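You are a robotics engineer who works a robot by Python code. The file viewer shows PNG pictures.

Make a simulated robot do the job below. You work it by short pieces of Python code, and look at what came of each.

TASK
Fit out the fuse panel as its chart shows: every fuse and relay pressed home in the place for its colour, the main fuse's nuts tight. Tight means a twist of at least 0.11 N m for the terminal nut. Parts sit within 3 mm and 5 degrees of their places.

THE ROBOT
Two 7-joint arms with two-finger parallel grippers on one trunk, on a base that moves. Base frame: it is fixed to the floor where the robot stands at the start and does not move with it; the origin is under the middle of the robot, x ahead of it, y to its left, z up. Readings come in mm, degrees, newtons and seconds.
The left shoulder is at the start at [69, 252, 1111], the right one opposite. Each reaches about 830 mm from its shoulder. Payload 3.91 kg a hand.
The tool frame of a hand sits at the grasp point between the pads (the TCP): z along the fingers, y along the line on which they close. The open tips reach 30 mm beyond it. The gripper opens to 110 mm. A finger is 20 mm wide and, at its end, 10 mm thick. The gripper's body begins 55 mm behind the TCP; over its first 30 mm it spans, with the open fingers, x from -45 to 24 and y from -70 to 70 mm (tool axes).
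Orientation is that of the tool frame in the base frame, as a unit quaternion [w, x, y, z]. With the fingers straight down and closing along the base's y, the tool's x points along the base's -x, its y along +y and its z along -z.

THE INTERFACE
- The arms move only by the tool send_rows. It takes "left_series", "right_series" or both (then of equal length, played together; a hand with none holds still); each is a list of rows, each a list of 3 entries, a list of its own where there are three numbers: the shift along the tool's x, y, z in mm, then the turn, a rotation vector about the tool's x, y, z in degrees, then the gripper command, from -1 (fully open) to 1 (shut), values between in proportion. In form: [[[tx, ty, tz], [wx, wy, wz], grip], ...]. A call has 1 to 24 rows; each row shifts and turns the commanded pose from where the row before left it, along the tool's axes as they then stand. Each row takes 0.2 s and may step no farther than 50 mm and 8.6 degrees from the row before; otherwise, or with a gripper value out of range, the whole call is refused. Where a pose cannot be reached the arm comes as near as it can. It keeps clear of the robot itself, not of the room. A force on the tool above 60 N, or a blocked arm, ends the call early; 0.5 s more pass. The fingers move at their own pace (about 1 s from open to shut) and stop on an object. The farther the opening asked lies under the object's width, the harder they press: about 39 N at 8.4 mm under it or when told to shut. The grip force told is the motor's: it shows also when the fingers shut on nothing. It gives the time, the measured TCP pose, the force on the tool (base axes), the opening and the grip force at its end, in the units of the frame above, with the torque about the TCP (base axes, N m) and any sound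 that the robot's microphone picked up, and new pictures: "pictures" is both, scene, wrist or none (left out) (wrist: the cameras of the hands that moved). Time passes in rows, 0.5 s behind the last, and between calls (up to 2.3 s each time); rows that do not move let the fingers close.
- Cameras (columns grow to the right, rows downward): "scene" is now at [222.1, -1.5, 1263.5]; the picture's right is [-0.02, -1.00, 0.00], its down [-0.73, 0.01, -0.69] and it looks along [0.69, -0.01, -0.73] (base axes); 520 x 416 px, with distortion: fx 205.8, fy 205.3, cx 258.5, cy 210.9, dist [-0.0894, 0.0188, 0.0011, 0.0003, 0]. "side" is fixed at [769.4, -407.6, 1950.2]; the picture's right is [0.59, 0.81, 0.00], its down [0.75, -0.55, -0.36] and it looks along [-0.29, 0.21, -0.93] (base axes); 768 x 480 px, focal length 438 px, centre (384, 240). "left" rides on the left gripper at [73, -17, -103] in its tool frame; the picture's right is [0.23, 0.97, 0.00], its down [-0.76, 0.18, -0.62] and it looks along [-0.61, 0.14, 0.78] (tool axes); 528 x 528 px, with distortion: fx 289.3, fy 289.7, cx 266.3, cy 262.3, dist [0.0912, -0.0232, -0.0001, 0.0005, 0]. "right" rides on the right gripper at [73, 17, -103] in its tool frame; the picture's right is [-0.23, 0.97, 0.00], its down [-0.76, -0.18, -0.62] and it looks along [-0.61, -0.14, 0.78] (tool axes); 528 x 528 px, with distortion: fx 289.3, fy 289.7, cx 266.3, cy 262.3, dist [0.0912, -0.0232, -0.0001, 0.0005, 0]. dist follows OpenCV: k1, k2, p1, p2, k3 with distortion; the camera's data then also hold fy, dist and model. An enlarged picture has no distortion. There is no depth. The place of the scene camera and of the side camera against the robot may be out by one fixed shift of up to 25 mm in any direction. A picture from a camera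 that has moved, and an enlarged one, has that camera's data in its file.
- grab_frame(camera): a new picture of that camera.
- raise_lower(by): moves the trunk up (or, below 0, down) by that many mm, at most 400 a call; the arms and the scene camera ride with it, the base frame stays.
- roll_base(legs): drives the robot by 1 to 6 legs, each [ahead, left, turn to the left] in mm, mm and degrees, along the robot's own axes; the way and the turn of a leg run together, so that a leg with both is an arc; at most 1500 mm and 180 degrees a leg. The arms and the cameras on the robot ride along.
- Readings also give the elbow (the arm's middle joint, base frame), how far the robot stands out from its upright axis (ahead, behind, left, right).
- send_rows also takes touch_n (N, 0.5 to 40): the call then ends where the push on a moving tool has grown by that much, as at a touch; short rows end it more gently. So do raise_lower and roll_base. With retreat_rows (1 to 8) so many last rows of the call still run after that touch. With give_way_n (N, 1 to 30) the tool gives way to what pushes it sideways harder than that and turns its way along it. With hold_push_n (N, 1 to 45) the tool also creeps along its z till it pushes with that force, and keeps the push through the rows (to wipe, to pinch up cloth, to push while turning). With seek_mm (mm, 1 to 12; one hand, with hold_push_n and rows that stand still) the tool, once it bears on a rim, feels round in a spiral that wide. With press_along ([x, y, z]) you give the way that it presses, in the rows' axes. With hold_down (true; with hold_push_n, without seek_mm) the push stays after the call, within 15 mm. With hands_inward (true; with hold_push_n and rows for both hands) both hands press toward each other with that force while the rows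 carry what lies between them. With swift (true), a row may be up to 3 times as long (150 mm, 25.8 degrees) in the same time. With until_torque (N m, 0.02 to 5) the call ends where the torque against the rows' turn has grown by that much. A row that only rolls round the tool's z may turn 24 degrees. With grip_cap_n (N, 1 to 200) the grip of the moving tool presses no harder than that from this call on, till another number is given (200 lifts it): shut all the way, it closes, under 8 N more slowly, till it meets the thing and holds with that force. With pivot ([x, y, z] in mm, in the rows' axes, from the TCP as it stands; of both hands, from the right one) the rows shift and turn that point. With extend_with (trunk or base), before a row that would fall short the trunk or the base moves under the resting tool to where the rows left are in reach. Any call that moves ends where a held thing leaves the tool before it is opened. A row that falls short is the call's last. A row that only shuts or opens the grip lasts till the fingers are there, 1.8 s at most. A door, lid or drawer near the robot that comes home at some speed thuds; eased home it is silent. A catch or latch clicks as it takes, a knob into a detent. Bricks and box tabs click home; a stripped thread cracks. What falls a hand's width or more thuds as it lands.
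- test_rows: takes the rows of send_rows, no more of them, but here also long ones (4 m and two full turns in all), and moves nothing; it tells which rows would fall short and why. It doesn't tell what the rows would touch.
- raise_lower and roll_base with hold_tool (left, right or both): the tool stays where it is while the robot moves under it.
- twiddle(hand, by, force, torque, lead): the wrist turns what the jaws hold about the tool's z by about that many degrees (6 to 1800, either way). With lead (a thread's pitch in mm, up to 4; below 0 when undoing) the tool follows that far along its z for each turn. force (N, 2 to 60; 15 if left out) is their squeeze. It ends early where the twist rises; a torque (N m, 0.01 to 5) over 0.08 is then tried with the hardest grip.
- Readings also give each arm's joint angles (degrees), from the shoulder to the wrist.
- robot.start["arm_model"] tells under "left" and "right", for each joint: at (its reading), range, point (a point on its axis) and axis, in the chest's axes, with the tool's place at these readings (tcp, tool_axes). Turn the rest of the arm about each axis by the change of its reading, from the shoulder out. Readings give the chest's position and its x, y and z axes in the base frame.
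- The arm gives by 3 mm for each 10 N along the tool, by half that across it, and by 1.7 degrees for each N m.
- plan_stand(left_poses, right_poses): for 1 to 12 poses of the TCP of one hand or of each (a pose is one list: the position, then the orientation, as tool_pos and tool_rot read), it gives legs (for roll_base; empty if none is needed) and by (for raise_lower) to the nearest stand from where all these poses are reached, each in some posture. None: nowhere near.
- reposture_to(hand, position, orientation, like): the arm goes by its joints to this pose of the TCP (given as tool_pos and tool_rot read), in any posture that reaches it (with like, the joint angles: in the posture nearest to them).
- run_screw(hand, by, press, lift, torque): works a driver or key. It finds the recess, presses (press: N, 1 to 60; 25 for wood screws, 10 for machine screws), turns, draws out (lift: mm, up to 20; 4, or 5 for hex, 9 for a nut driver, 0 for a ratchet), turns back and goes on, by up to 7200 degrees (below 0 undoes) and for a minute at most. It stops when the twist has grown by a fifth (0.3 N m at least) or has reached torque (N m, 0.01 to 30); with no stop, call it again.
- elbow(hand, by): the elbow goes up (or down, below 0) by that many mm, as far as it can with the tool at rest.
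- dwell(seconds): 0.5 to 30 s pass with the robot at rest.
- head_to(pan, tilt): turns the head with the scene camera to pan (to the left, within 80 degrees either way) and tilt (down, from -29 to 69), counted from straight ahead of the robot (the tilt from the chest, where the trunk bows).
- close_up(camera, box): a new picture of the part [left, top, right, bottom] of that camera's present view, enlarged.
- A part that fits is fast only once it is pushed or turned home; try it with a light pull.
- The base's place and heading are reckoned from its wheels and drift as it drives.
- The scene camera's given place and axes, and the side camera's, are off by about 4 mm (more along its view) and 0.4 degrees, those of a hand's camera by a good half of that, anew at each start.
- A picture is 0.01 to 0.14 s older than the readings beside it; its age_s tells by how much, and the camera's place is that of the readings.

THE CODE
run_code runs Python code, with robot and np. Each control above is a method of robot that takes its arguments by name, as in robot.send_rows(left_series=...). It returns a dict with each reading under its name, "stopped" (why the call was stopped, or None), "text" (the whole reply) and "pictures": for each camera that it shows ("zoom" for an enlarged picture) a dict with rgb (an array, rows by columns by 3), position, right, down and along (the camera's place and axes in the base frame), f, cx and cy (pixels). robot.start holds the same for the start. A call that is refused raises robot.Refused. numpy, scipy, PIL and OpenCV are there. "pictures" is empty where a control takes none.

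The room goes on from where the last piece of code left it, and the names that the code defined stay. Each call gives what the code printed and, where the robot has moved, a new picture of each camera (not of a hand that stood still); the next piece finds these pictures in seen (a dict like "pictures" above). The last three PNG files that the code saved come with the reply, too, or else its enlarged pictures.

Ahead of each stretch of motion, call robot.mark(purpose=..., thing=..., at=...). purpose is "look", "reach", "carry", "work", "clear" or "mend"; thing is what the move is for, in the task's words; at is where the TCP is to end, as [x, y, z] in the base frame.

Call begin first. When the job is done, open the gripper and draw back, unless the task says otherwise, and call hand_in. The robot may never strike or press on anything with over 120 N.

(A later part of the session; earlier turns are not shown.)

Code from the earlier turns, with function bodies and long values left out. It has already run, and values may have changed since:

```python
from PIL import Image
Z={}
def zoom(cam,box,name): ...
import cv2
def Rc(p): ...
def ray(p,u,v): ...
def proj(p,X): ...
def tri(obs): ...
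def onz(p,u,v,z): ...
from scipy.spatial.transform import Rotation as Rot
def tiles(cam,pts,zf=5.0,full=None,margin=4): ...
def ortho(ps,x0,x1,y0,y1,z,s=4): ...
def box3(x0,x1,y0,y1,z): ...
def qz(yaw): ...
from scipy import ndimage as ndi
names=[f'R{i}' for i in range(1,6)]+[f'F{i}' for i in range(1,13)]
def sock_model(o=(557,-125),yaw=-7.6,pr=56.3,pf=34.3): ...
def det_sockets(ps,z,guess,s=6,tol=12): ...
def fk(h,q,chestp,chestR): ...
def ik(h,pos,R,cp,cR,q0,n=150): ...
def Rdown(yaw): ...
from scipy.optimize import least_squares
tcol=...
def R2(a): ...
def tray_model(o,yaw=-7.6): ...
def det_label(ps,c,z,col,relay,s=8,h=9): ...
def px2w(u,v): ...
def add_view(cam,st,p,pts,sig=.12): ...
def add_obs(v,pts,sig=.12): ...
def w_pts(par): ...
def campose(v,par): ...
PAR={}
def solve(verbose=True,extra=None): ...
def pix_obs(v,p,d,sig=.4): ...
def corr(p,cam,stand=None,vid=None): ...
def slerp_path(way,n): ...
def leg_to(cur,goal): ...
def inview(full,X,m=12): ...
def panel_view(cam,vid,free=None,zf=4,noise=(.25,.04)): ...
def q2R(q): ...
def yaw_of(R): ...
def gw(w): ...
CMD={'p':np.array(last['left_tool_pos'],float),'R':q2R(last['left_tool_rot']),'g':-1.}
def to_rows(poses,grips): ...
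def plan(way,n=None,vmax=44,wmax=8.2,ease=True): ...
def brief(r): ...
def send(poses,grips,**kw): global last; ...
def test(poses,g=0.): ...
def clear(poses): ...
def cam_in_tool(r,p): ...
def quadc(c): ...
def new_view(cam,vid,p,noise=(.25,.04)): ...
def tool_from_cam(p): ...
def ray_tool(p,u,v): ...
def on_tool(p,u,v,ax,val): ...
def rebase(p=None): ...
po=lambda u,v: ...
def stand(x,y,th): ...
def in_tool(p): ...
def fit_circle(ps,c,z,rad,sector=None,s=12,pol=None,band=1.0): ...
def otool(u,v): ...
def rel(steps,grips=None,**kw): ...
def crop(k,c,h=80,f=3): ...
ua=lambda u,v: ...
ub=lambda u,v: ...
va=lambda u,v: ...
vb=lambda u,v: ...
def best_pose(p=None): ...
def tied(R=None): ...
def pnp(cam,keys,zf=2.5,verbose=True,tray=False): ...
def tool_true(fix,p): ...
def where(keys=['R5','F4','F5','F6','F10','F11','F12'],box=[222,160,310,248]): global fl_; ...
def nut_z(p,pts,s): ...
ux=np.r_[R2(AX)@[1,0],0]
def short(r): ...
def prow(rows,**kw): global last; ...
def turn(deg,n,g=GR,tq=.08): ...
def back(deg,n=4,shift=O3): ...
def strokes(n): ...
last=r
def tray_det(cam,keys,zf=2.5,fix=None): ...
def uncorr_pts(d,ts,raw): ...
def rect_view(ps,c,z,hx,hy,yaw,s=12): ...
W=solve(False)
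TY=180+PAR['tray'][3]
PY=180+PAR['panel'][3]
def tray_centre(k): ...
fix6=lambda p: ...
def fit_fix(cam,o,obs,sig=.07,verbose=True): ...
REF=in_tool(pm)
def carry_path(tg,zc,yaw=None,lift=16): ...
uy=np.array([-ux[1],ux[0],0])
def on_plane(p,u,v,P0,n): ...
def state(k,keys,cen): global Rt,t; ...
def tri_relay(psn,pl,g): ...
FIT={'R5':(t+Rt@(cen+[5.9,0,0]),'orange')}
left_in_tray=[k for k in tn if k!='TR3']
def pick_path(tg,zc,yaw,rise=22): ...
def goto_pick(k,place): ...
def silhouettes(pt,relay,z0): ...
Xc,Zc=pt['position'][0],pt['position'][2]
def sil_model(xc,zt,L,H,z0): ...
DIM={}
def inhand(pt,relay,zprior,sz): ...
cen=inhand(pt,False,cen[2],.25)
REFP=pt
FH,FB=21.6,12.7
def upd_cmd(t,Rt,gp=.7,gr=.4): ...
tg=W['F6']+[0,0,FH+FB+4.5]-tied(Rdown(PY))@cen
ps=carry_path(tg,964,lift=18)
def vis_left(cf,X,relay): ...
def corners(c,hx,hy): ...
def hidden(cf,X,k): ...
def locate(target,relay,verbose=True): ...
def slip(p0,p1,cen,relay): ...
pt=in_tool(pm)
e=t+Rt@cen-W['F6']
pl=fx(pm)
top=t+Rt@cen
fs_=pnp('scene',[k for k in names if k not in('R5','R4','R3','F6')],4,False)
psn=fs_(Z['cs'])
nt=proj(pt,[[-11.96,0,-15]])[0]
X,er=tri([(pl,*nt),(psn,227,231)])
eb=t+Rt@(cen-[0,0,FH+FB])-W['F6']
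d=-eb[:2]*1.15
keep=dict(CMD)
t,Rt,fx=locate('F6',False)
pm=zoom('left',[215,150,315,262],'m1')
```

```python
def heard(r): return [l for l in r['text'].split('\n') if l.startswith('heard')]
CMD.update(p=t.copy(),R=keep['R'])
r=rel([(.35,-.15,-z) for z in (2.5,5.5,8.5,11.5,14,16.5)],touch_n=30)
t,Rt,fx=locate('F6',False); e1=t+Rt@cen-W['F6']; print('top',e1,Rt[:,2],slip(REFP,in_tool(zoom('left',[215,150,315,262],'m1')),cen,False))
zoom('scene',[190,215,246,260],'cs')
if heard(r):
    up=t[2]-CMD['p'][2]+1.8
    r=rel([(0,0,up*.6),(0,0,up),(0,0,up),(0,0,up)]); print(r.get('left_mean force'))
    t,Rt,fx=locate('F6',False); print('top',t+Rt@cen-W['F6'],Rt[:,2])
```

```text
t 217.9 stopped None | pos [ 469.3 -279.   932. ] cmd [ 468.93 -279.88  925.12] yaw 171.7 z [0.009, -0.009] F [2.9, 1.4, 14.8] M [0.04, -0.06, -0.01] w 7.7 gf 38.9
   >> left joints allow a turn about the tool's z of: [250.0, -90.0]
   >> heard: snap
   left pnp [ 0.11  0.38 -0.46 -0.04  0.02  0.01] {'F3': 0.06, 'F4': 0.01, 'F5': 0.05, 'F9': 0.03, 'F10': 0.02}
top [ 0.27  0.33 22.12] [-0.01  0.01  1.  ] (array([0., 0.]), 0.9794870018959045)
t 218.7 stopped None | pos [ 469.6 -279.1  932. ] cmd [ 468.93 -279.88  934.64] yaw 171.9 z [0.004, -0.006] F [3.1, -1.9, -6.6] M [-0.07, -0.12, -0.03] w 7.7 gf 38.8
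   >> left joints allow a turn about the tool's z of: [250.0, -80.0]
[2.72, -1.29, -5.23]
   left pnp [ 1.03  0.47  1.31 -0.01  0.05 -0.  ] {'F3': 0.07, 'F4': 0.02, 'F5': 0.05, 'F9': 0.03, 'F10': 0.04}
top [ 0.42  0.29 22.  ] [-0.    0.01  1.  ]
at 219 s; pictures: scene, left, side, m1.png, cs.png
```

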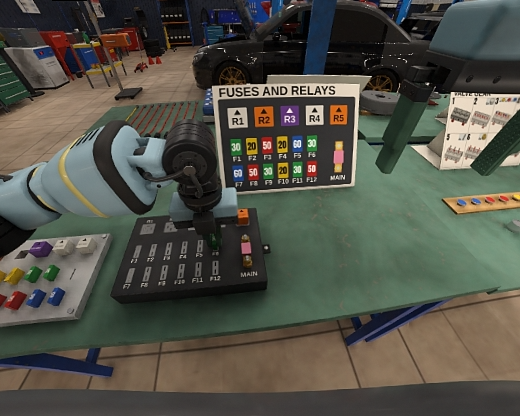

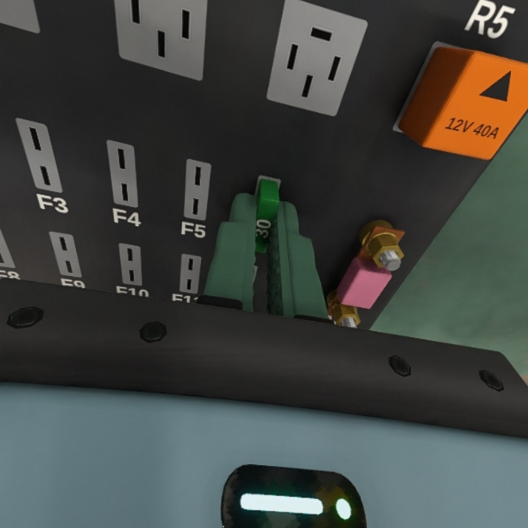

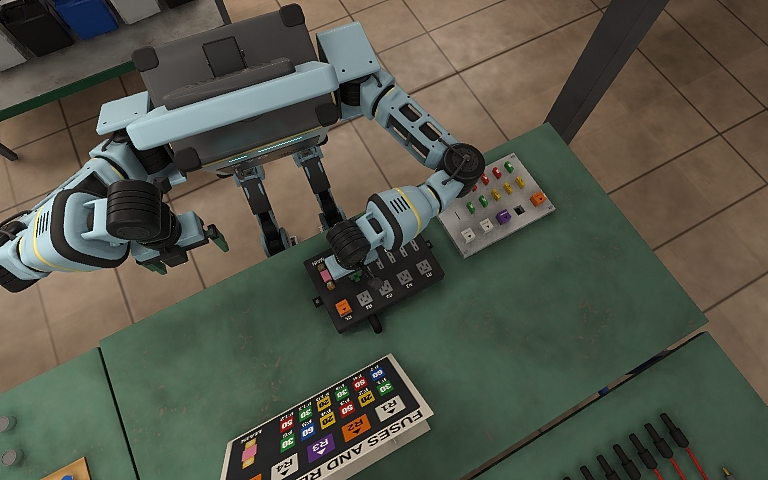

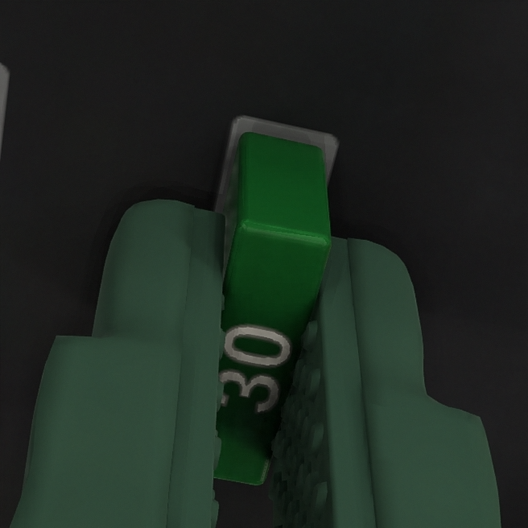

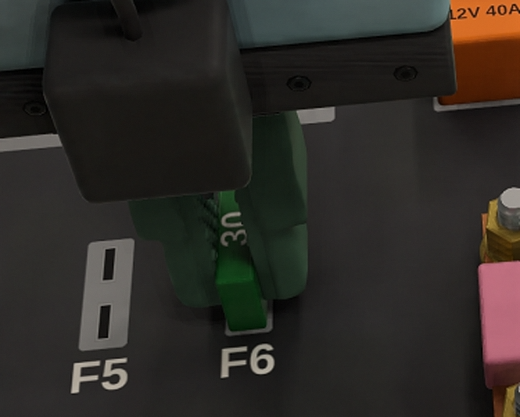

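```python
BP=t-np.array([.55,-.25,-2.6])-CMD['p']; BT=BP+[-1,0,-.3]; print(BP,BT)
FIT['F6']=(t+Rt@cen-.5*ux,'green')
BIAS=np.array([.45,.1,0]); SEAT={True:25.8,False:22.05}; FULL={True:36.5,False:34.3}
class Halt(Exception): pass
def quiet(poses,grips,**kw):
    global brief
    b=brief; brief=lambda r:print('   t',r['t'],'F',r['left_contact_force'],'w',r['left_grip_width'],'stopped:',r['stopped'],heard(r))
    try: return send(poses,grips,**kw)
    finally: brief=b
def pick(k,place):
    global BT,cen,REFP,t,Rt
    relay=k[1]=='R'; c=tray_centre(k)+(0 if relay else .5*ux); tg=np.r_[c[:2],c[2]+(14 if relay else 15)]
    w0=last['left_grip_width']+10; w1=39 if relay else 20
    ps=pick_path(tg-BT,968,TY); n=len(ps)
    gs=[gw(w0)]*3+list(np.linspace(gw(w0),gw(w1),5))+[gw(w1)]*(n-8)
    robot.mark(purpose='clear',thing='the fitted '+('relay' if last['left_grip_width']>20 else 'fuse'),at=(CMD['p']+[0,0,22]).tolist())
    rows=[(CMD['p'].copy(),CMD['R'])]+ps+[ps[-1]]; gs=[gw(w0)]+gs+[1.]
    robot.mark(purpose='reach',thing=f"{'relay' if relay else 'fuse'} ({tcol[k]}) for {place}",at=tg.tolist())
    r=quiet(rows,gs)
    if r['stopped'] or abs(r['left_grip_width']-(26.6 if relay else 7.8))>.7: raise Halt('grip')
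    left_in_tray.remove(k)
    pm=zoom('left',[205,140,335,270] if relay else [215,150,315,262],'pick'); REFP=in_tool(pm)
    cf=corr(robot.grab_frame(camera='left')['pictures']['left'],'left')
    ks=[j for j in left_in_tray if vis_left(cf,corners(W[j],8,7),relay)]
    t,R,al=best_pose(); Rt=tied(R); sz=.5
    if len(ks)>=2:
        d,ts,raw=tray_det('left',ks)
        if len(d)>=2:
            fx=fit_fix('left',ts[0]['position'],{j:(x[0],W[j]) for j,x in d.items()},sig=.12)
            if fx.n>=2: t,Rt=tool_true(fx,pm); sz=.3
    cen=inhand(REFP,relay,c[2]-t[2],sz); print('   arrival error',t-tg)
    BT=BT+.7*(t-CMD['p']-BT)
    if abs(cen[2]-(c[2]-t[2]))>1.3 or abs(cen[0])>3.5: raise Halt('in-hand measure')
def carry(k,place,zc=964):
    global BP,t,Rt,fx
    relay=k[1]=='R'
    tg=W[place]+BIAS+[0,0,FULL[relay]+4.5]-tied(Rdown(PY))@cen
    robot.mark(purpose='carry',thing=f"{'relay' if relay else 'fuse'} ({tcol[k]}) to {place}",at=(tg-[0,0,FULL[relay]+4.5-SEAT[relay]]).tolist())
    r=quiet(carry_path(tg-BP,zc,lift=18),1.)
    if r['stopped']: raise Halt('carry')
    t,Rt,fx=locate(place,relay); BP=BP+.7*(t-CMD['p']-BP)
    pm=zoom('left',[205,110,345,270] if relay else [215,150,315,262],'hover'); s,q=slip(REFP,in_tool(pm),cen,relay)
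    eb=t+Rt@(cen-[0,0,FULL[relay]])-W[place]-BIAS; ya=np.degrees(np.arctan2(Rt[1,0],Rt[0,0]))-PAR['panel'][3]
    print('   blades - slots',eb,'yaw %.2f'%ya,'tilt',np.degrees(Rt[:2,2]),'slip',s,round(q,2))
    if fx.n<2 or np.abs(s).max()>.3 or q<.7 or np.abs(eb[:2]).max()>3 or abs(ya)>1 or eb[2]<2: raise Halt('hover')
    return eb
def insert(k,place,eb):
    global t,Rt,fx
    relay=k[1]=='R'; d=-eb[:2]*1.1; dz=eb[2]+FULL[relay]-SEAT[relay]
    robot.mark(purpose='work',thing=f"{'relay' if relay else 'fuse'} ({tcol[k]}) into {place}",at=[t[0]+d[0],t[1]+d[1],t[2]-dz])
    zs=[1,eb[2]-1.5,eb[2]+.7,eb[2]+3]+list(np.linspace(eb[2]+3,dz+8,6)[1:]); p0=CMD['p'].copy()
    r=quiet([(p0+[d[0],d[1],-z],CMD['R']) for z in zs],1.,touch_n=26); snap=heard(r)
    t,Rt,fx=locate(place,relay,False); e1=t+Rt@cen-W[place]; print('   pressed: top - socket',e1)
    if r['stopped'] or not snap or abs(e1[2]-SEAT[relay])>.9: zoom('left',[205,110,345,270],'stuck'); raise Halt('press')
    p0=CMD['p'].copy(); up=r['left_contact_force'][2]*.47+2.4
    r=quiet([(p0+[0,0,z],CMD['R']) for z in (up*.6,up,up,up)],1.); F=r['left_mean force']
    t,Rt,fx=locate(place,relay,False); e2=t+Rt@cen-W[place]; s,q=slip(REFP,in_tool(zoom('left',[205,110,345,270] if relay else [215,150,315,262],'home')),cen,relay)
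    print('   pull',F,'top - socket',e2,'slip',s)
    if F[2]>-2 or e2[2]-e1[2]>.7: raise Halt('pull')
    FIT[place]=(t+Rt@cen+(5.9 if relay else -.5)*ux,tcol[k]); print(place,'home')
def job(k,place,zc=964):
    print('==',place,tcol[k],k); pick(k,place); eb=carry(k,place,zc); insert(k,place,eb)
job('TN2','F12')
```

```text
[-0.65  0.29  0.69] [-1.65  0.29  0.39]
== F12 red TN2
   t 224.0 F [-0.1, 0.1, 0.6] w 7.8 stopped: None []
   left pnp [-0.67  0.02  1.13  0.01  0.03 -0.05] {'TM1': 0.02, 'TM2': 0.06, 'TM3': 1.04, 'TN3': 0.02, 'TN4': 0.05}
   in hand: silhouettes alone [  0.51 -13.88] with prior -13.99 [  0.46 -13.96]
   arrival error [-0.05  0.21 -1.01]
   t 227.5 F [-0.8, 0.0, 0.8] w 7.7 stopped: None []
   left pnp [-0.55 -0.07 -1.08 -0.03  0.01  0.04] {'F9': 0.02, 'F10': 0.0, 'F11': 0.05, 'F6p': 0.04}
   blades - slots [ 0.25 -0.98  2.33] yaw -0.01 tilt [0.11 0.1 ] slip [0.06 0.06] 0.95
   t 229.6 F [-0.1, 2.2, 11.0] w 7.7 stopped: None ['heard: snap']
   pressed: top - socket [ 0.76  0.27 21.57]
   t 230.4 F [2.3, -1.4, -4.2] w 7.7 stopped: None []
   pull [2.9, -1.0, -4.85] top - socket [ 0.75  0.27 21.59] slip [0.06 0.06]
F12 home
at 230 s; pictures: scene, left, side, pick.png, hover.png, home.png
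```

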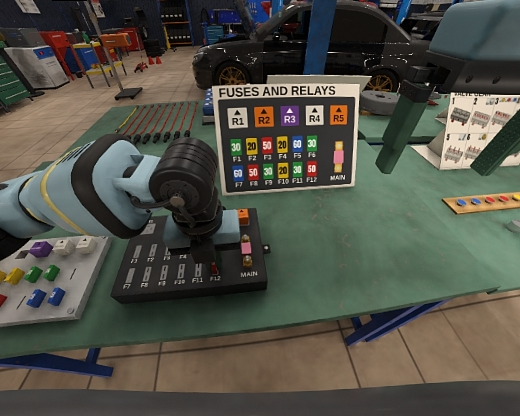

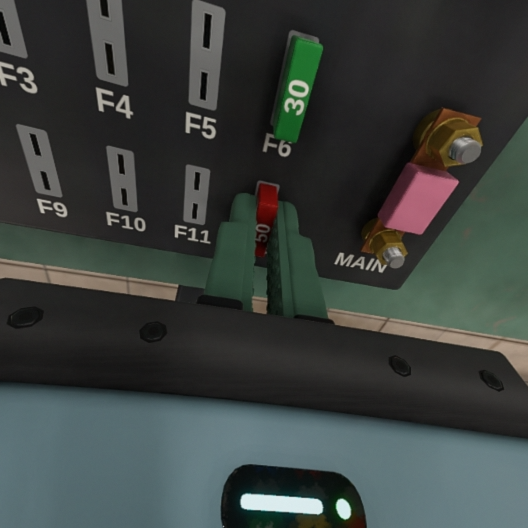

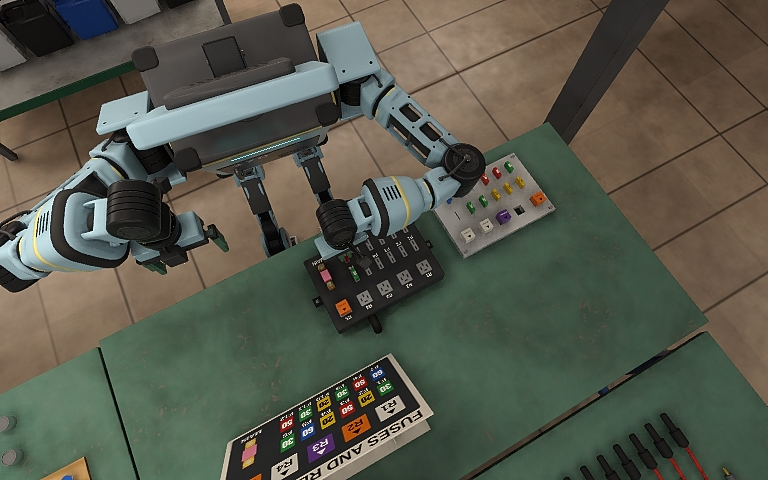

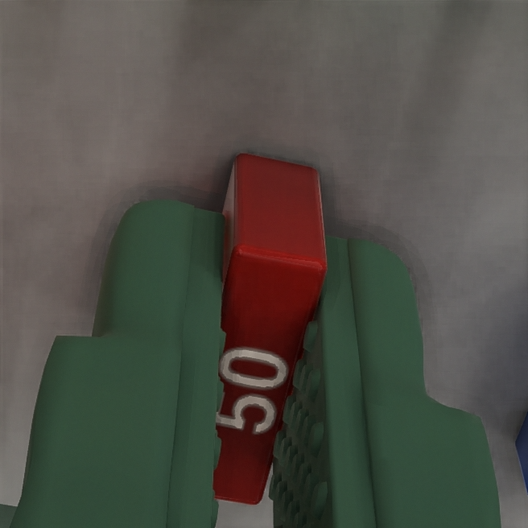

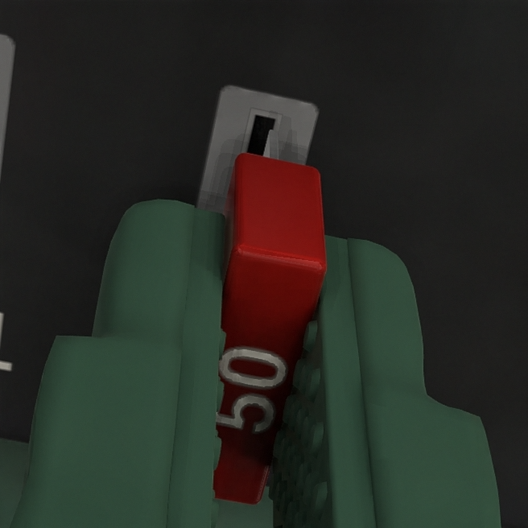

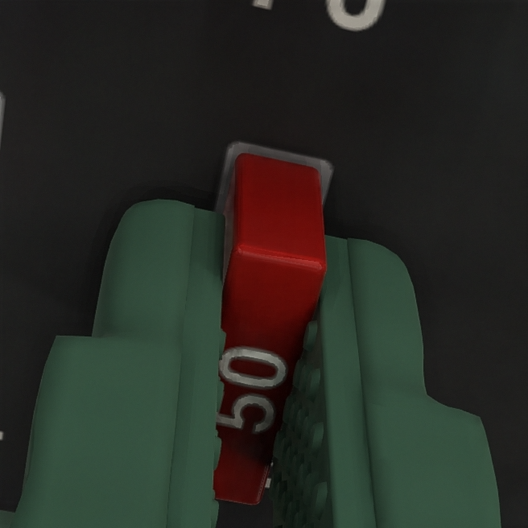

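```python
def det_label(ps,c,z,col,relay,s=8,h=9):
    c=np.array(c[:2],float)
    for it in range(3):
        hx,hy=(7,7) if relay else (9.5,5.5)
        if it==0: hx+=3;hy+=2
        im=ortho(ps,c[0]-hx,c[0]+hx,c[1]-hy,c[1]+hy,z,s).astype(float)
        if (im.sum(2)<1).mean()>.02: return None
        if relay or col=='yellow':
            g=im.max(2); bg=np.percentile(g,60 if relay else 70); w=np.clip((bg*.62-g)/(bg*.15),0,1)
        else:
            g=im.min(2); w=np.clip((g-85)/25,0,1)
        lab,n=ndi.label(w>0); edge=np.unique(np.r_[lab[0],lab[-1],lab[:,0],lab[:,-1]]); w[np.isin(lab,edge)]=0
        if relay:
            lab,n=ndi.label(w>.3)
            if n==0: return None
            w=w*ndi.binary_dilation(lab==1+np.argmax(ndi.sum(w,lab,range(1,n+1))),iterations=2)
        if w.sum()<8*s*s: return None
        cy,cx=ndi.center_of_mass(w); c=np.array([c[0]+hx-(cy+.5)/s,c[1]+hy-(cx+.5)/s])
    A=w.sum()/s/s
    if relay and not 33<A<43: return None
    if not relay and col!='yellow' and A<31: return None
    return np.r_[c,z],A
import inspect
def carry(k,place,zc=965):
    global BP,t,Rt,fx
    relay=k[1]=='R'
    tg=W[place]+BIAS+[0,0,FULL[relay]+5.5]-tied(Rdown(PY))@cen
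    robot.mark(purpose='carry',thing=f"{'relay' if relay else 'fuse'} ({tcol[k]}) to {place}",at=(tg-[0,0,FULL[relay]+5.5-SEAT[relay]]).tolist())
    r=quiet(carry_path(tg-BP,zc,lift=18),1.)
    if r['stopped']: raise Halt('carry')
    t,Rt,fx=locate(place,relay); BP=BP+.6*(t-CMD['p']-BP)
    pm=zoom('left',[205,110,345,270] if relay else [215,150,315,262],'hover'); s,q=slip(REFP,in_tool(pm),cen,relay)
    eb=t+Rt@(cen-[0,0,FULL[relay]])-W[place]-BIAS; ya=np.degrees(np.arctan2(Rt[1,0],Rt[0,0]))-PAR['panel'][3]
    print('   blades - slots',eb,'yaw %.2f'%ya,'tilt',np.degrees(Rt[:2,2]),'slip',s,round(q,2))
    if fx.n<2 or np.abs(s).max()>.3 or q<.7 or np.abs(eb[:2]).max()>3 or abs(ya)>1 or eb[2]<2.6: raise Halt('hover')
    return eb
def insert(k,place,eb):
    global t,Rt,fx
    relay=k[1]=='R'; d=-eb[:2]*1.1; dz=eb[2]+FULL[relay]-SEAT[relay]
    robot.mark(purpose='work',thing=f"{'relay' if relay else 'fuse'} ({tcol[k]}) into {place}",at=[t[0]+d[0],t[1]+d[1],t[2]-dz])
    zs=[1,eb[2]-1.5,eb[2]+.7,eb[2]+3]+list(np.linspace(eb[2]+3,dz+9.5,6)[1:]); p0=CMD['p'].copy()
    r=quiet([(p0+[d[0],d[1],-z],CMD['R']) for z in zs],1.,touch_n=28); snap=heard(r)
    t,Rt,fx=locate(place,relay,False); e1=t+Rt@cen-W[place]; print('   pressed: top - socket',e1)
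    if r['stopped'] or not snap or abs(e1[2]-SEAT[relay])>1.: zoom('left',[205,110,345,270],'stuck'); raise Halt('press')
    pull(k,place,r,e1)
def pull(k,place,r,e1):
    global t,Rt,fx
    relay=k[1]=='R'; p0=CMD['p'].copy(); up=r['left_contact_force'][2]*.47+2.3
    r=quiet([(p0+[0,0,z],CMD['R']) for z in (up*.6,up,up,up)],1.); F=r['left_mean force']
    t,Rt,fx=locate(place,relay,False); e2=t+Rt@cen-W[place]; s,q=slip(REFP,in_tool(zoom('left',[205,110,345,270] if relay else [215,150,315,262],'home')),cen,relay)
    print('   pull',F,'top - socket',e2,'slip',s)
    if F[2]>-2 or e2[2]-e1[2]>.8: raise Halt('pull')
    FIT[place]=(t+Rt@cen+(5.9 if relay else -.5)*ux,tcol[k]); print(place,'home')
job('TR0','R4',965); job('TN0','F5',965)
```

```text
== R4 white TR0
   t 235.7 F [-0.5, -0.8, -0.1] w 26.8 stopped: None []
   in hand: silhouettes alone [ -0.84 -15.21] with prior -13.86 [ -0.44 -14.56]
   arrival error [ 0.71  0.13 -0.14]
   t 238.8 F [-1.3, 1.0, 0.3] w 26.7 stopped: None []
   left pnp [0.17 0.04 0.09 0.06 0.05 0.03] {'R3': 0.02, 'F3': 0.01, 'F4': 0.03, 'R5p': 0.02}
   blades - slots [-0.41  1.38  7.02] yaw -0.11 tilt [0.18 0.23] slip [0. 0.] 0.99
   t 240.9 F [1.3, 4.6, 16.9] w 26.9 stopped: None ['heard: snap']
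   pressed: top - socket [ 0.56  0.01 25.12]
   t 241.8 F [-0.3, 2.9, -2.6] w 26.7 stopped: None []
   pull [-0.05, 2.86, -2.53] top - socket [ 0.62  0.01 25.12] slip [0. 0.]
R4 home
== F5 blue TN0
   t 246.3 F [-0.4, 0.0, 0.4] w 7.5 stopped: None []
   left pnp [ 0.33  0.21 -0.16  0.   -0.01 -0.01] {'TM1': 0.01, 'TN1': 0.01}
   in hand: silhouettes alone [  0.14 -14.82] with prior -14.99 [  0.07 -14.95]
   arrival error [ 0.22 -0.55 -0.01]
   t 249.1 F [-0.3, 0.4, 0.4] w 7.5 stopped: None []
   left pnp [-0.72  0.   -0.14  0.05  0.06 -0.09] {'F2': 0.1, 'F3': 0.06, 'F4': 0.07, 'F8': 0.02, 'F9': 0.1, 'R4p': 0.08}
   blades - slots [-0.26 -0.78  6.24] yaw -0.03 tilt [ 0.3  -0.02] slip [0. 0.] 0.95
   t 251.2 F [-1.5, 1.1, 19.6] w 7.4 stopped: None ['heard: snap']
   pressed: top - socket [ 0.66  0.47 21.31]
   t 252.1 F [-0.5, -0.8, -5.2] w 7.4 stopped: None []
   pull [-0.06, -0.72, -4.79] top - socket [ 0.76  0.28 21.35] slip [0. 0.]
F5 home
at 252 s; pictures: scene, left, side, pick.png, hover.png, home.png
```

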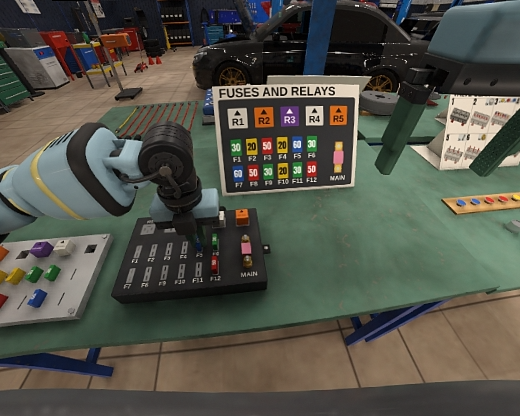

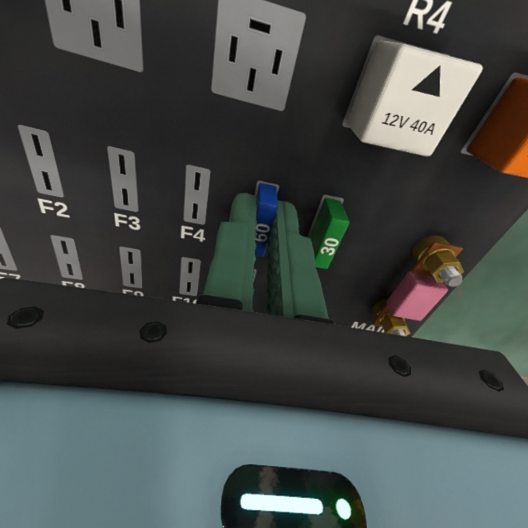

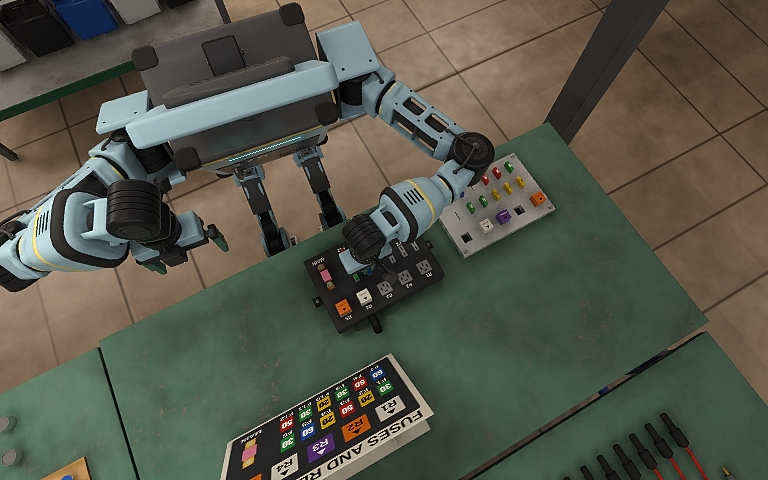

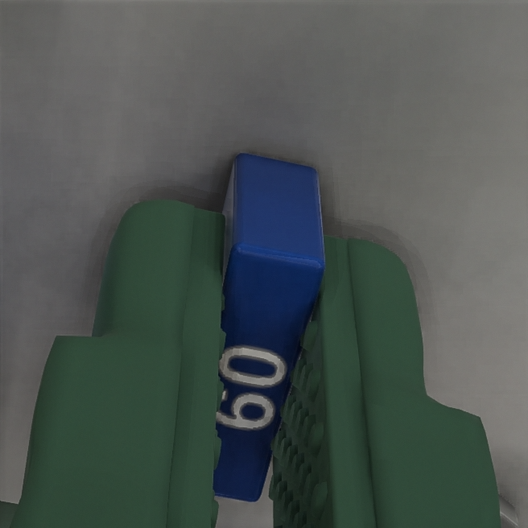

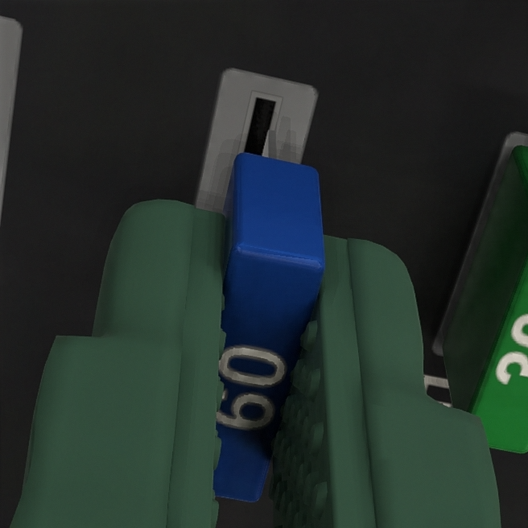

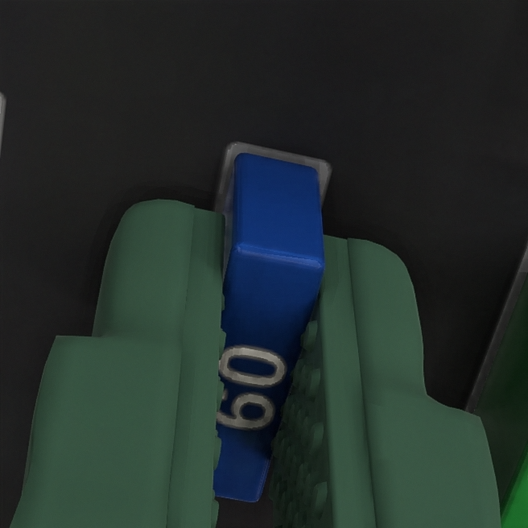

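```python
def scene_labels(free):
    fs=pnp('scene',free,4,True); ks=list(FIT); full=robot.grab_frame(camera='scene')['pictures']['scene']
    ts=[fs(p) for p in tiles('scene',np.vstack([corners(FIT[k][0],14,12) for k in ks]),6,full)]
    return {k:det_label(ts,FIT[k][0],FIT[k][0][2],FIT[k][1],k[0]=='R') for k in ks},ts[0]
sl,ps0=scene_labels(['F1','F2','F3','F7','F8','F9','F10','F11','R1'])
fl_=pnp('left',['F2','F3','F4','F8','F9'])
full=robot.grab_frame(camera='left')['pictures']['left']
tl=[fl_(p) for p in tiles('left',np.vstack([corners(FIT[k][0],14,12) for k in ['F6','R4']]),3,full)]
for k in FIT:
    print(k,'stored',FIT[k][0]-W[k],'scene on that level',None if sl[k] is None else (sl[k][0]-W[k],round(sl[k][1])))
    if k in('F6','R4'):
        a=det_label(tl,FIT[k][0],FIT[k][0][2],FIT[k][1],k[0]=='R'); print('   hand',a[0]-W[k],a[1])
        if sl[k] is not None:
            X,e=tri([(tl[0],*proj(tl[0],a[0])[0]),(ps0,*proj(ps0,sl[k][0])[0])]); print('   both',X-W[k],e)
```

```text
scene pnp [-0.53  1.08  0.42 -0.09 -0.04 -0.04] {'F1': 0.04, 'F2': 0.07, 'F3': 0.04, 'F7': 0.05, 'F8': 0.04, 'F9': 0.05, 'F10': 0.01, 'F11': 0.05, 'R1': 0.08}
left pnp [ 0.84  0.99 -1.02 -0.06 -0.02  0.06] {'F2': 0.04, 'F3': 0.02, 'F4': 0.04, 'F8': 0.03, 'F9': 0.02}
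R5 stored [ 6.5  -0.91 25.73] scene on that level (array([ 6.9 , -1.19, 25.73]), 38)
F6 stored [-0.07  0.36 22.  ] scene on that level (array([-0.37,  0.13, 22.  ]), 35)
   hand [-0.15  0.11 22.  ] 36.533125
   both [-0.25  0.1  21.86] [0.04 0.04]
F12 stored [ 0.26  0.34 21.59] scene on that level (array([-0.13,  0.14, 21.59]), 33)
R4 stored [ 6.46 -0.81 25.12] scene on that level None
   hand [ 6.62 -1.48 25.12] 38.562992831541216
F5 stored [ 0.26  0.35 21.35] scene on that level None
at 252 s; pictures: 576_zoom.png, 577_zoom.png, 578_zoom.png
```

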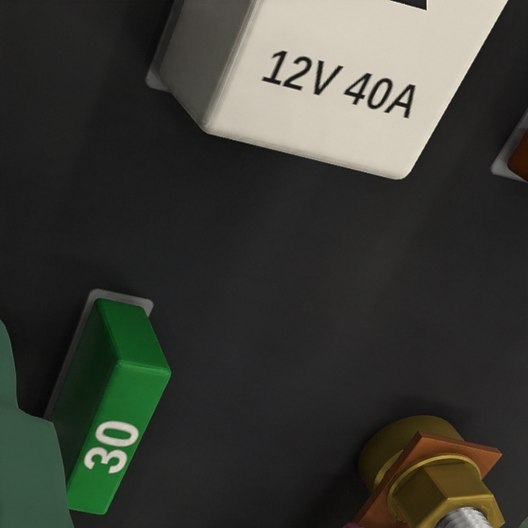

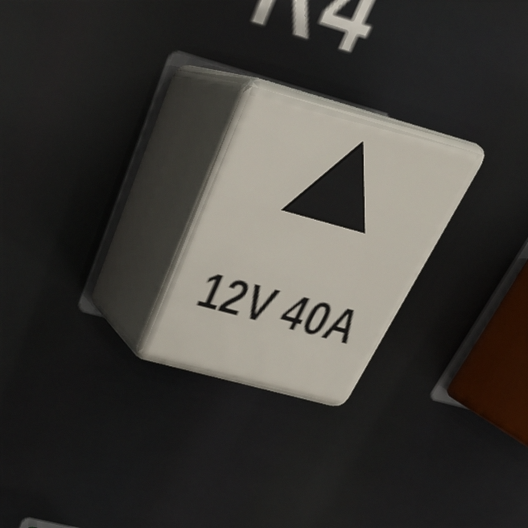

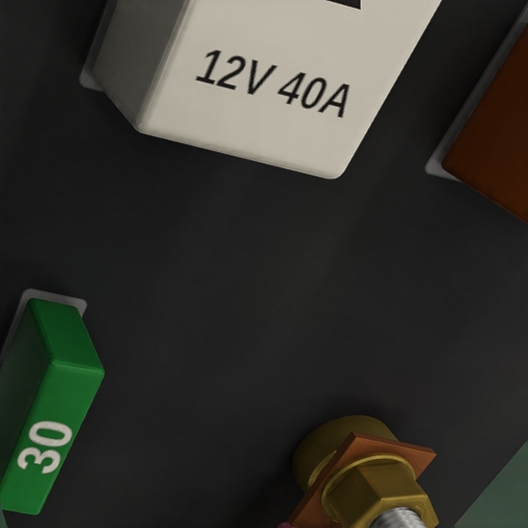

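```python
def nominal(k): return W[k]+(6.8*ux+[0,0,25.85] if k[0]=='R' else -.27*ux+.07*uy+[0,0,21.85])
def renom():
    for k in FIT: FIT[k]=(nominal(k),FIT[k][1])
renom(); BIAS=np.array([.58,.15,0]); SEAT={True:25.6,False:21.8}
def job(k,place,zc=965):
    print('==',place,tcol[k],k); pick(k,place); eb=carry(k,place,zc); insert(k,place,eb); renom()
job('TN5','F11'); job('TM5','F4')
```

```text
== F11 green TN5
   t 257.8 F [-0.7, -0.1, 1.2] w 7.5 stopped: None []
   left pnp [-0.13 -0.57  0.66 -0.02  0.01  0.02] {'TM4': 0.02, 'TM5': 0.03, 'TN4': 0.02}
   in hand: silhouettes alone [ -0.3  -14.54] with prior -14.53 [ -0.3  -14.53]
   arrival error [ 0.43  0.84 -0.47]
   t 261.7 F [0.4, 0.4, -0.3] w 7.4 stopped: None []
   left pnp [-0.39 -0.7   1.06 -0.07 -0.05 -0.07] {'F8': 0.01, 'F9': 0.03, 'F10': 0.02, 'F6p': 0.07, 'F5p': 0.26}
   blades - slots [0.64 0.18 6.15] yaw -0.12 tilt [0.14 0.15] slip [0.06 0.  ] 0.94
   t 263.8 F [-0.7, 2.2, 23.1] w 7.4 stopped: None ['heard: snap']
   pressed: top - socket [ 0.6   0.22 21.72]
   t 264.6 F [-0.1, -1.5, -8.8] w 7.4 stopped: None []
   pull [-0.36, -0.28, -8.52] top - socket [ 0.73  0.21 22.42] slip [0.06 0.  ]
F11 home
== F4 yellow TM5
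   t 270.1 F [0.2, -0.4, 0.0] w 7.5 stopped: None []
   left pnp [-0.26 -1.27  0.91 -0.03  0.02  0.  ] {'TM3': 0.03, 'TM4': 0.02}
   in hand: silhouettes alone [  0.27 -15.12] with prior -15.50 [  0.1  -15.39]
   arrival error [-0.02  0.42  0.5 ]
   t 273.8 F [0.6, 0.2, -0.4] w 7.4 stopped: None []
   left pnp [-0.08 -0.08 -0.43 -0.07  0.06 -0.  ] {'R3': 0.12, 'F1': 0.04, 'F2': 0.04, 'F3': 0.05, 'F7': 0.03, 'F8': 0.02, 'F6p': 0.06, 'R4p': 0.04}
   blades - slots [ 0.16 -0.54  5.57] yaw -0.13 tilt [0.04 0.16] slip [0. 0.] 0.95
   t 275.9 F [-0.2, 2.0, 19.1] w 7.4 stopped: None ['heard: snap']
   pressed: top - socket [ 0.56  0.21 21.42]
   t 276.8 F [-0.5, 0.0, -6.2] w 7.4 stopped: None []
   pull [-0.53, -0.63, -5.38] top - socket [ 0.66  0.19 21.47] slip [0. 0.]
F4 home
at 277 s; pictures: scene, left, side, pick.png, hover.png, home.png
```

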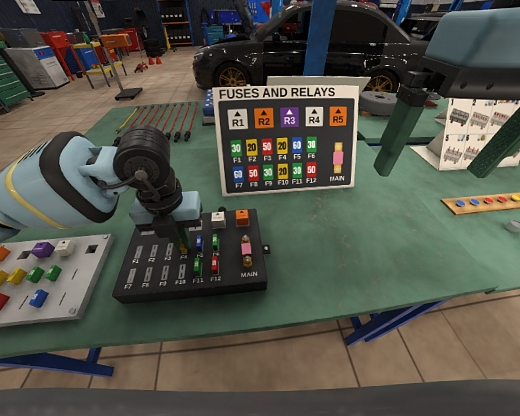

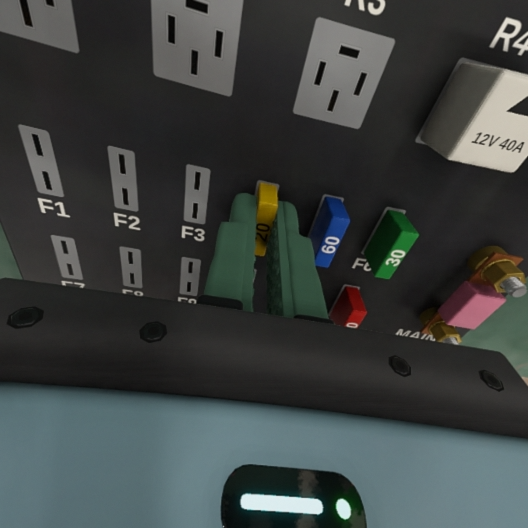

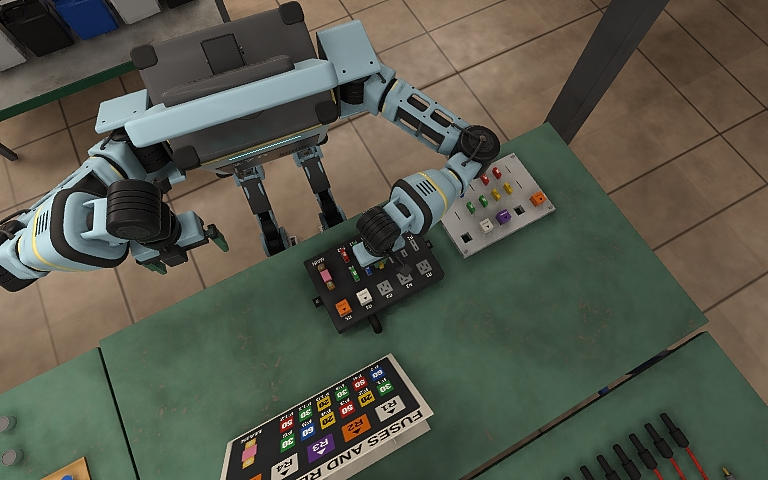

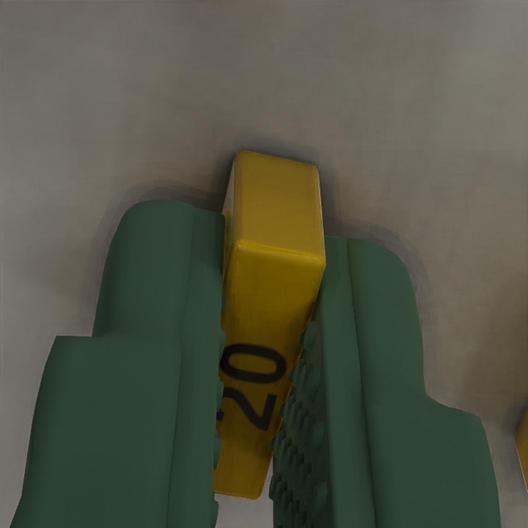

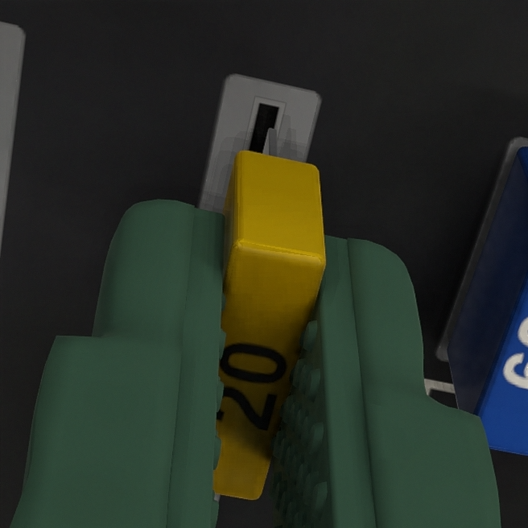

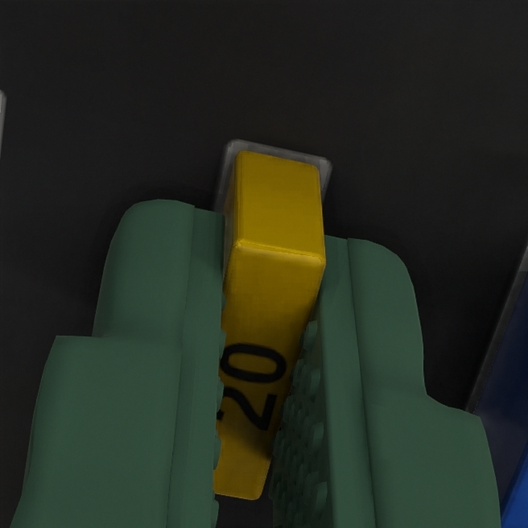

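```python
sl,ps0=scene_labels(['F1','F2','F7','F8','F9','F10'])
for k in FIT:
    if sl[k] is not None:
        dlt=sl[k][0]-FIT[k][0]; o=ps0['position']; v=(FIT[k][0]-o)[:2]/(o[2]-FIT[k][0][2]); print(k,dlt,round(sl[k][1]),'as height: %.2f'%(dlt[:2]@v/(v@v)))
zoom('scene',[186,246,226,282],'a')
```

```text
scene pnp [-0.4   0.55  0.24 -0.05 -0.06  0.  ] {'F1': 0.05, 'F2': 0.02, 'F7': 0.04, 'F8': 0.05, 'F9': 0.0, 'F10': 0.04}
R5 [ 0.06 -0.34  0.  ] 38 as height: 0.11
F6 [0.08 0.01 0.  ] 38 as height: 0.10
F12 [ 0.05 -0.06  0.  ] 34 as height: 0.07
R4 [ 0.08 -0.09  0.  ] 38 as height: 0.08
F5 [ 0.13 -0.13  0.  ] 39 as height: 0.12
F11 [0.95 0.03 0.  ] 32 as height: 1.43
F4 [-0.26  1.3   0.  ] 14 as height: 0.18
at 277 s; pictures: a.png
```

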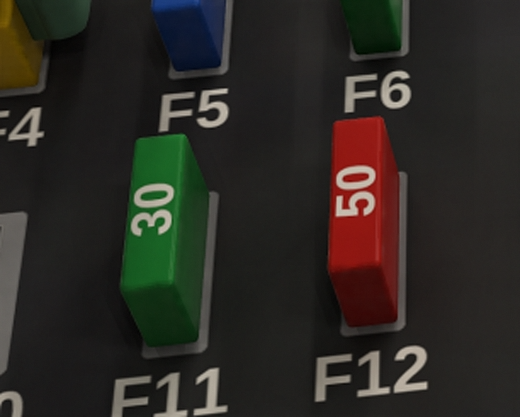

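```python
tg=W['F11']+BIAS+[0,0,23.1+15]; robot.mark(purpose='mend',thing='fuse (green 30) in F11',at=tg.tolist())
p0=CMD['p'].copy(); g=tg-BP; Rg=CMD['R']
way=[p0,p0+[0,0,8],p0+[0,0,20],p0*.8+g*.2+[0,0,27],p0*.5+g*.5+[0,0,29],p0*.15+g*.85+[0,0,28],g+[0,0,24],g+[0,0,16],g+[0,0,7],g+[0,0,1.5],g,g,g]
r=quiet([(p,Rg) for p in way],[gw(18)]*12+[1.])
t,Rt,fx=locate('F11',False); th=t.copy(); pm=zoom('left',[215,150,315,262],'pick'); REFP=in_tool(pm)
cen=np.r_[(Rt.T@(W['F11']+BIAS-t))[:2],W['F11'][2]+23.1-t[2]]; print(t-tg,cen)
if abs(r['left_grip_width']-7.6)<.6:
    p0=CMD['p'].copy()
    r=quiet([(p0+[0,0,-z],CMD['R']) for z in (2.5,5,7.5,9.5)],1.,touch_n=28)
    t,Rt,fx=locate('F11',False); print('sank by',th[2]-t[2])
    zoom('left',[215,150,315,262],'home'); print(slip(REFP,in_tool(Z['home']),cen,False))
```

```text
t 280.4 F [-0.6, 1.6, -0.6] w 7.5 stopped: None []
   left pnp [-0.19  0.42  0.15 -0.02 -0.13  0.01] {'F8': 0.01, 'F9': 0.02, 'F10': 0.05, 'F6p': 0.07, 'F5p': 0.2, 'F4p': 0.4}
[-0.65  0.01 -0.17] [  0.54   0.17 -14.83]
   t 281.4 F [-0.5, 2.9, 19.0] w 7.5 stopped: None []
   left pnp [-0.49 -0.59  0.08 -0.11 -0.29 -0.05] {'F8': 0.02, 'F9': 0.02, 'F10': 0.04, 'F6p': 0.08, 'F5p': 0.19, 'F4p': 0.38}
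sank by 1.1493294953841087
(array([0., 0.]), 0.9873344302177429)
at 281 s; pictures: scene, left, side, pick.png, home.png
```

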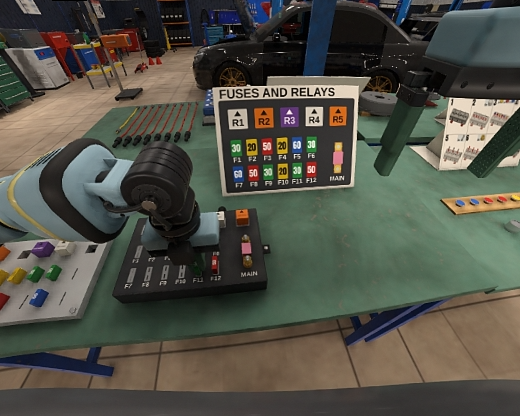

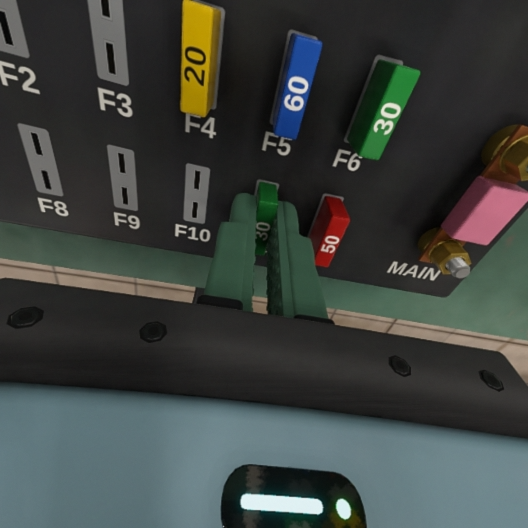

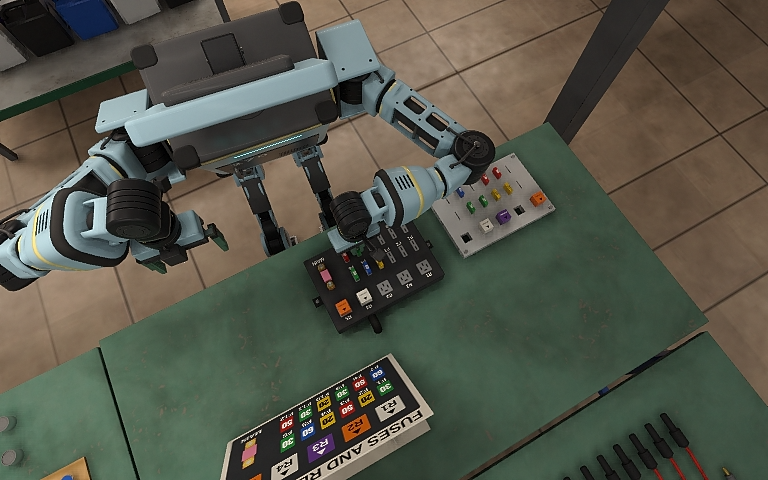

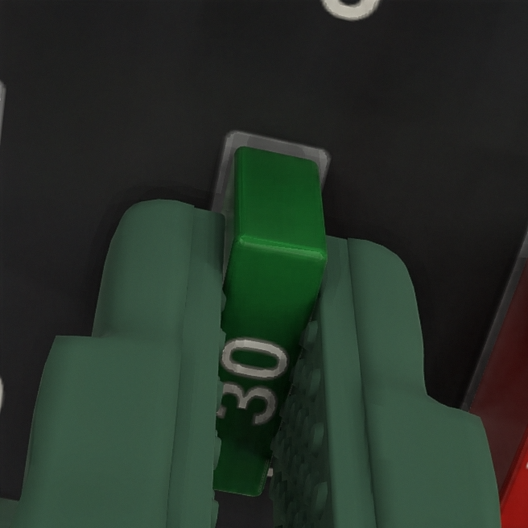

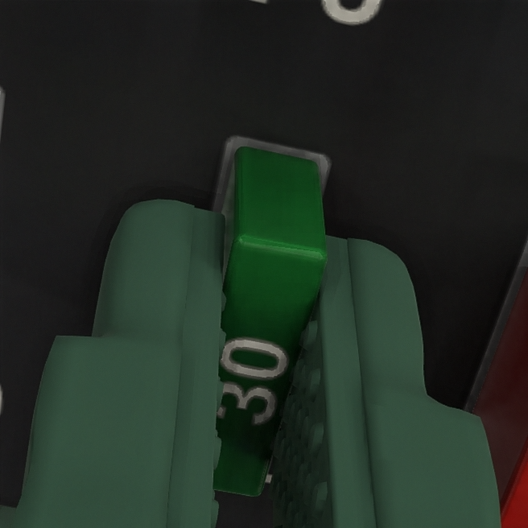

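```python
tp=t.copy(); p0=CMD['p'].copy(); up=9.6
r=quiet([(p0+[0,0,z],CMD['R']) for z in (up*.6,up,up,up)],1.); print(r['left_mean force'])
t,Rt,fx=locate('F11',False); print('rose by',t[2]-tp[2]); zoom('left',[215,150,315,262],'home')
def check_heights(free):
    sl,ps0=scene_labels(free); out={}
    for k in FIT:
        if sl[k] is not None:
            dlt=sl[k][0]-FIT[k][0]; o=ps0['position']; v=(FIT[k][0]-o)[:2]/(o[2]-FIT[k][0][2]); out[k]=(round(float(dlt[:2]@v/(v@v)),2),round(sl[k][1]))
    print('heights over the seat',out)
zoom('left',[215,150,315,262],'home')
```

```text
t 282.7 F [-0.2, -0.3, -1.9] w 7.5 stopped: None []
[-0.23, 0.3, 0.11]
   left pnp [-0.3   0.5   0.53 -0.07 -0.26 -0.06] {'F8': 0.02, 'F9': 0.03, 'F10': 0.03, 'F6p': 0.08, 'F5p': 0.19, 'F4p': 0.38}
rose by 0.1037551336657998
at 283 s; pictures: scene, side, home.png
```

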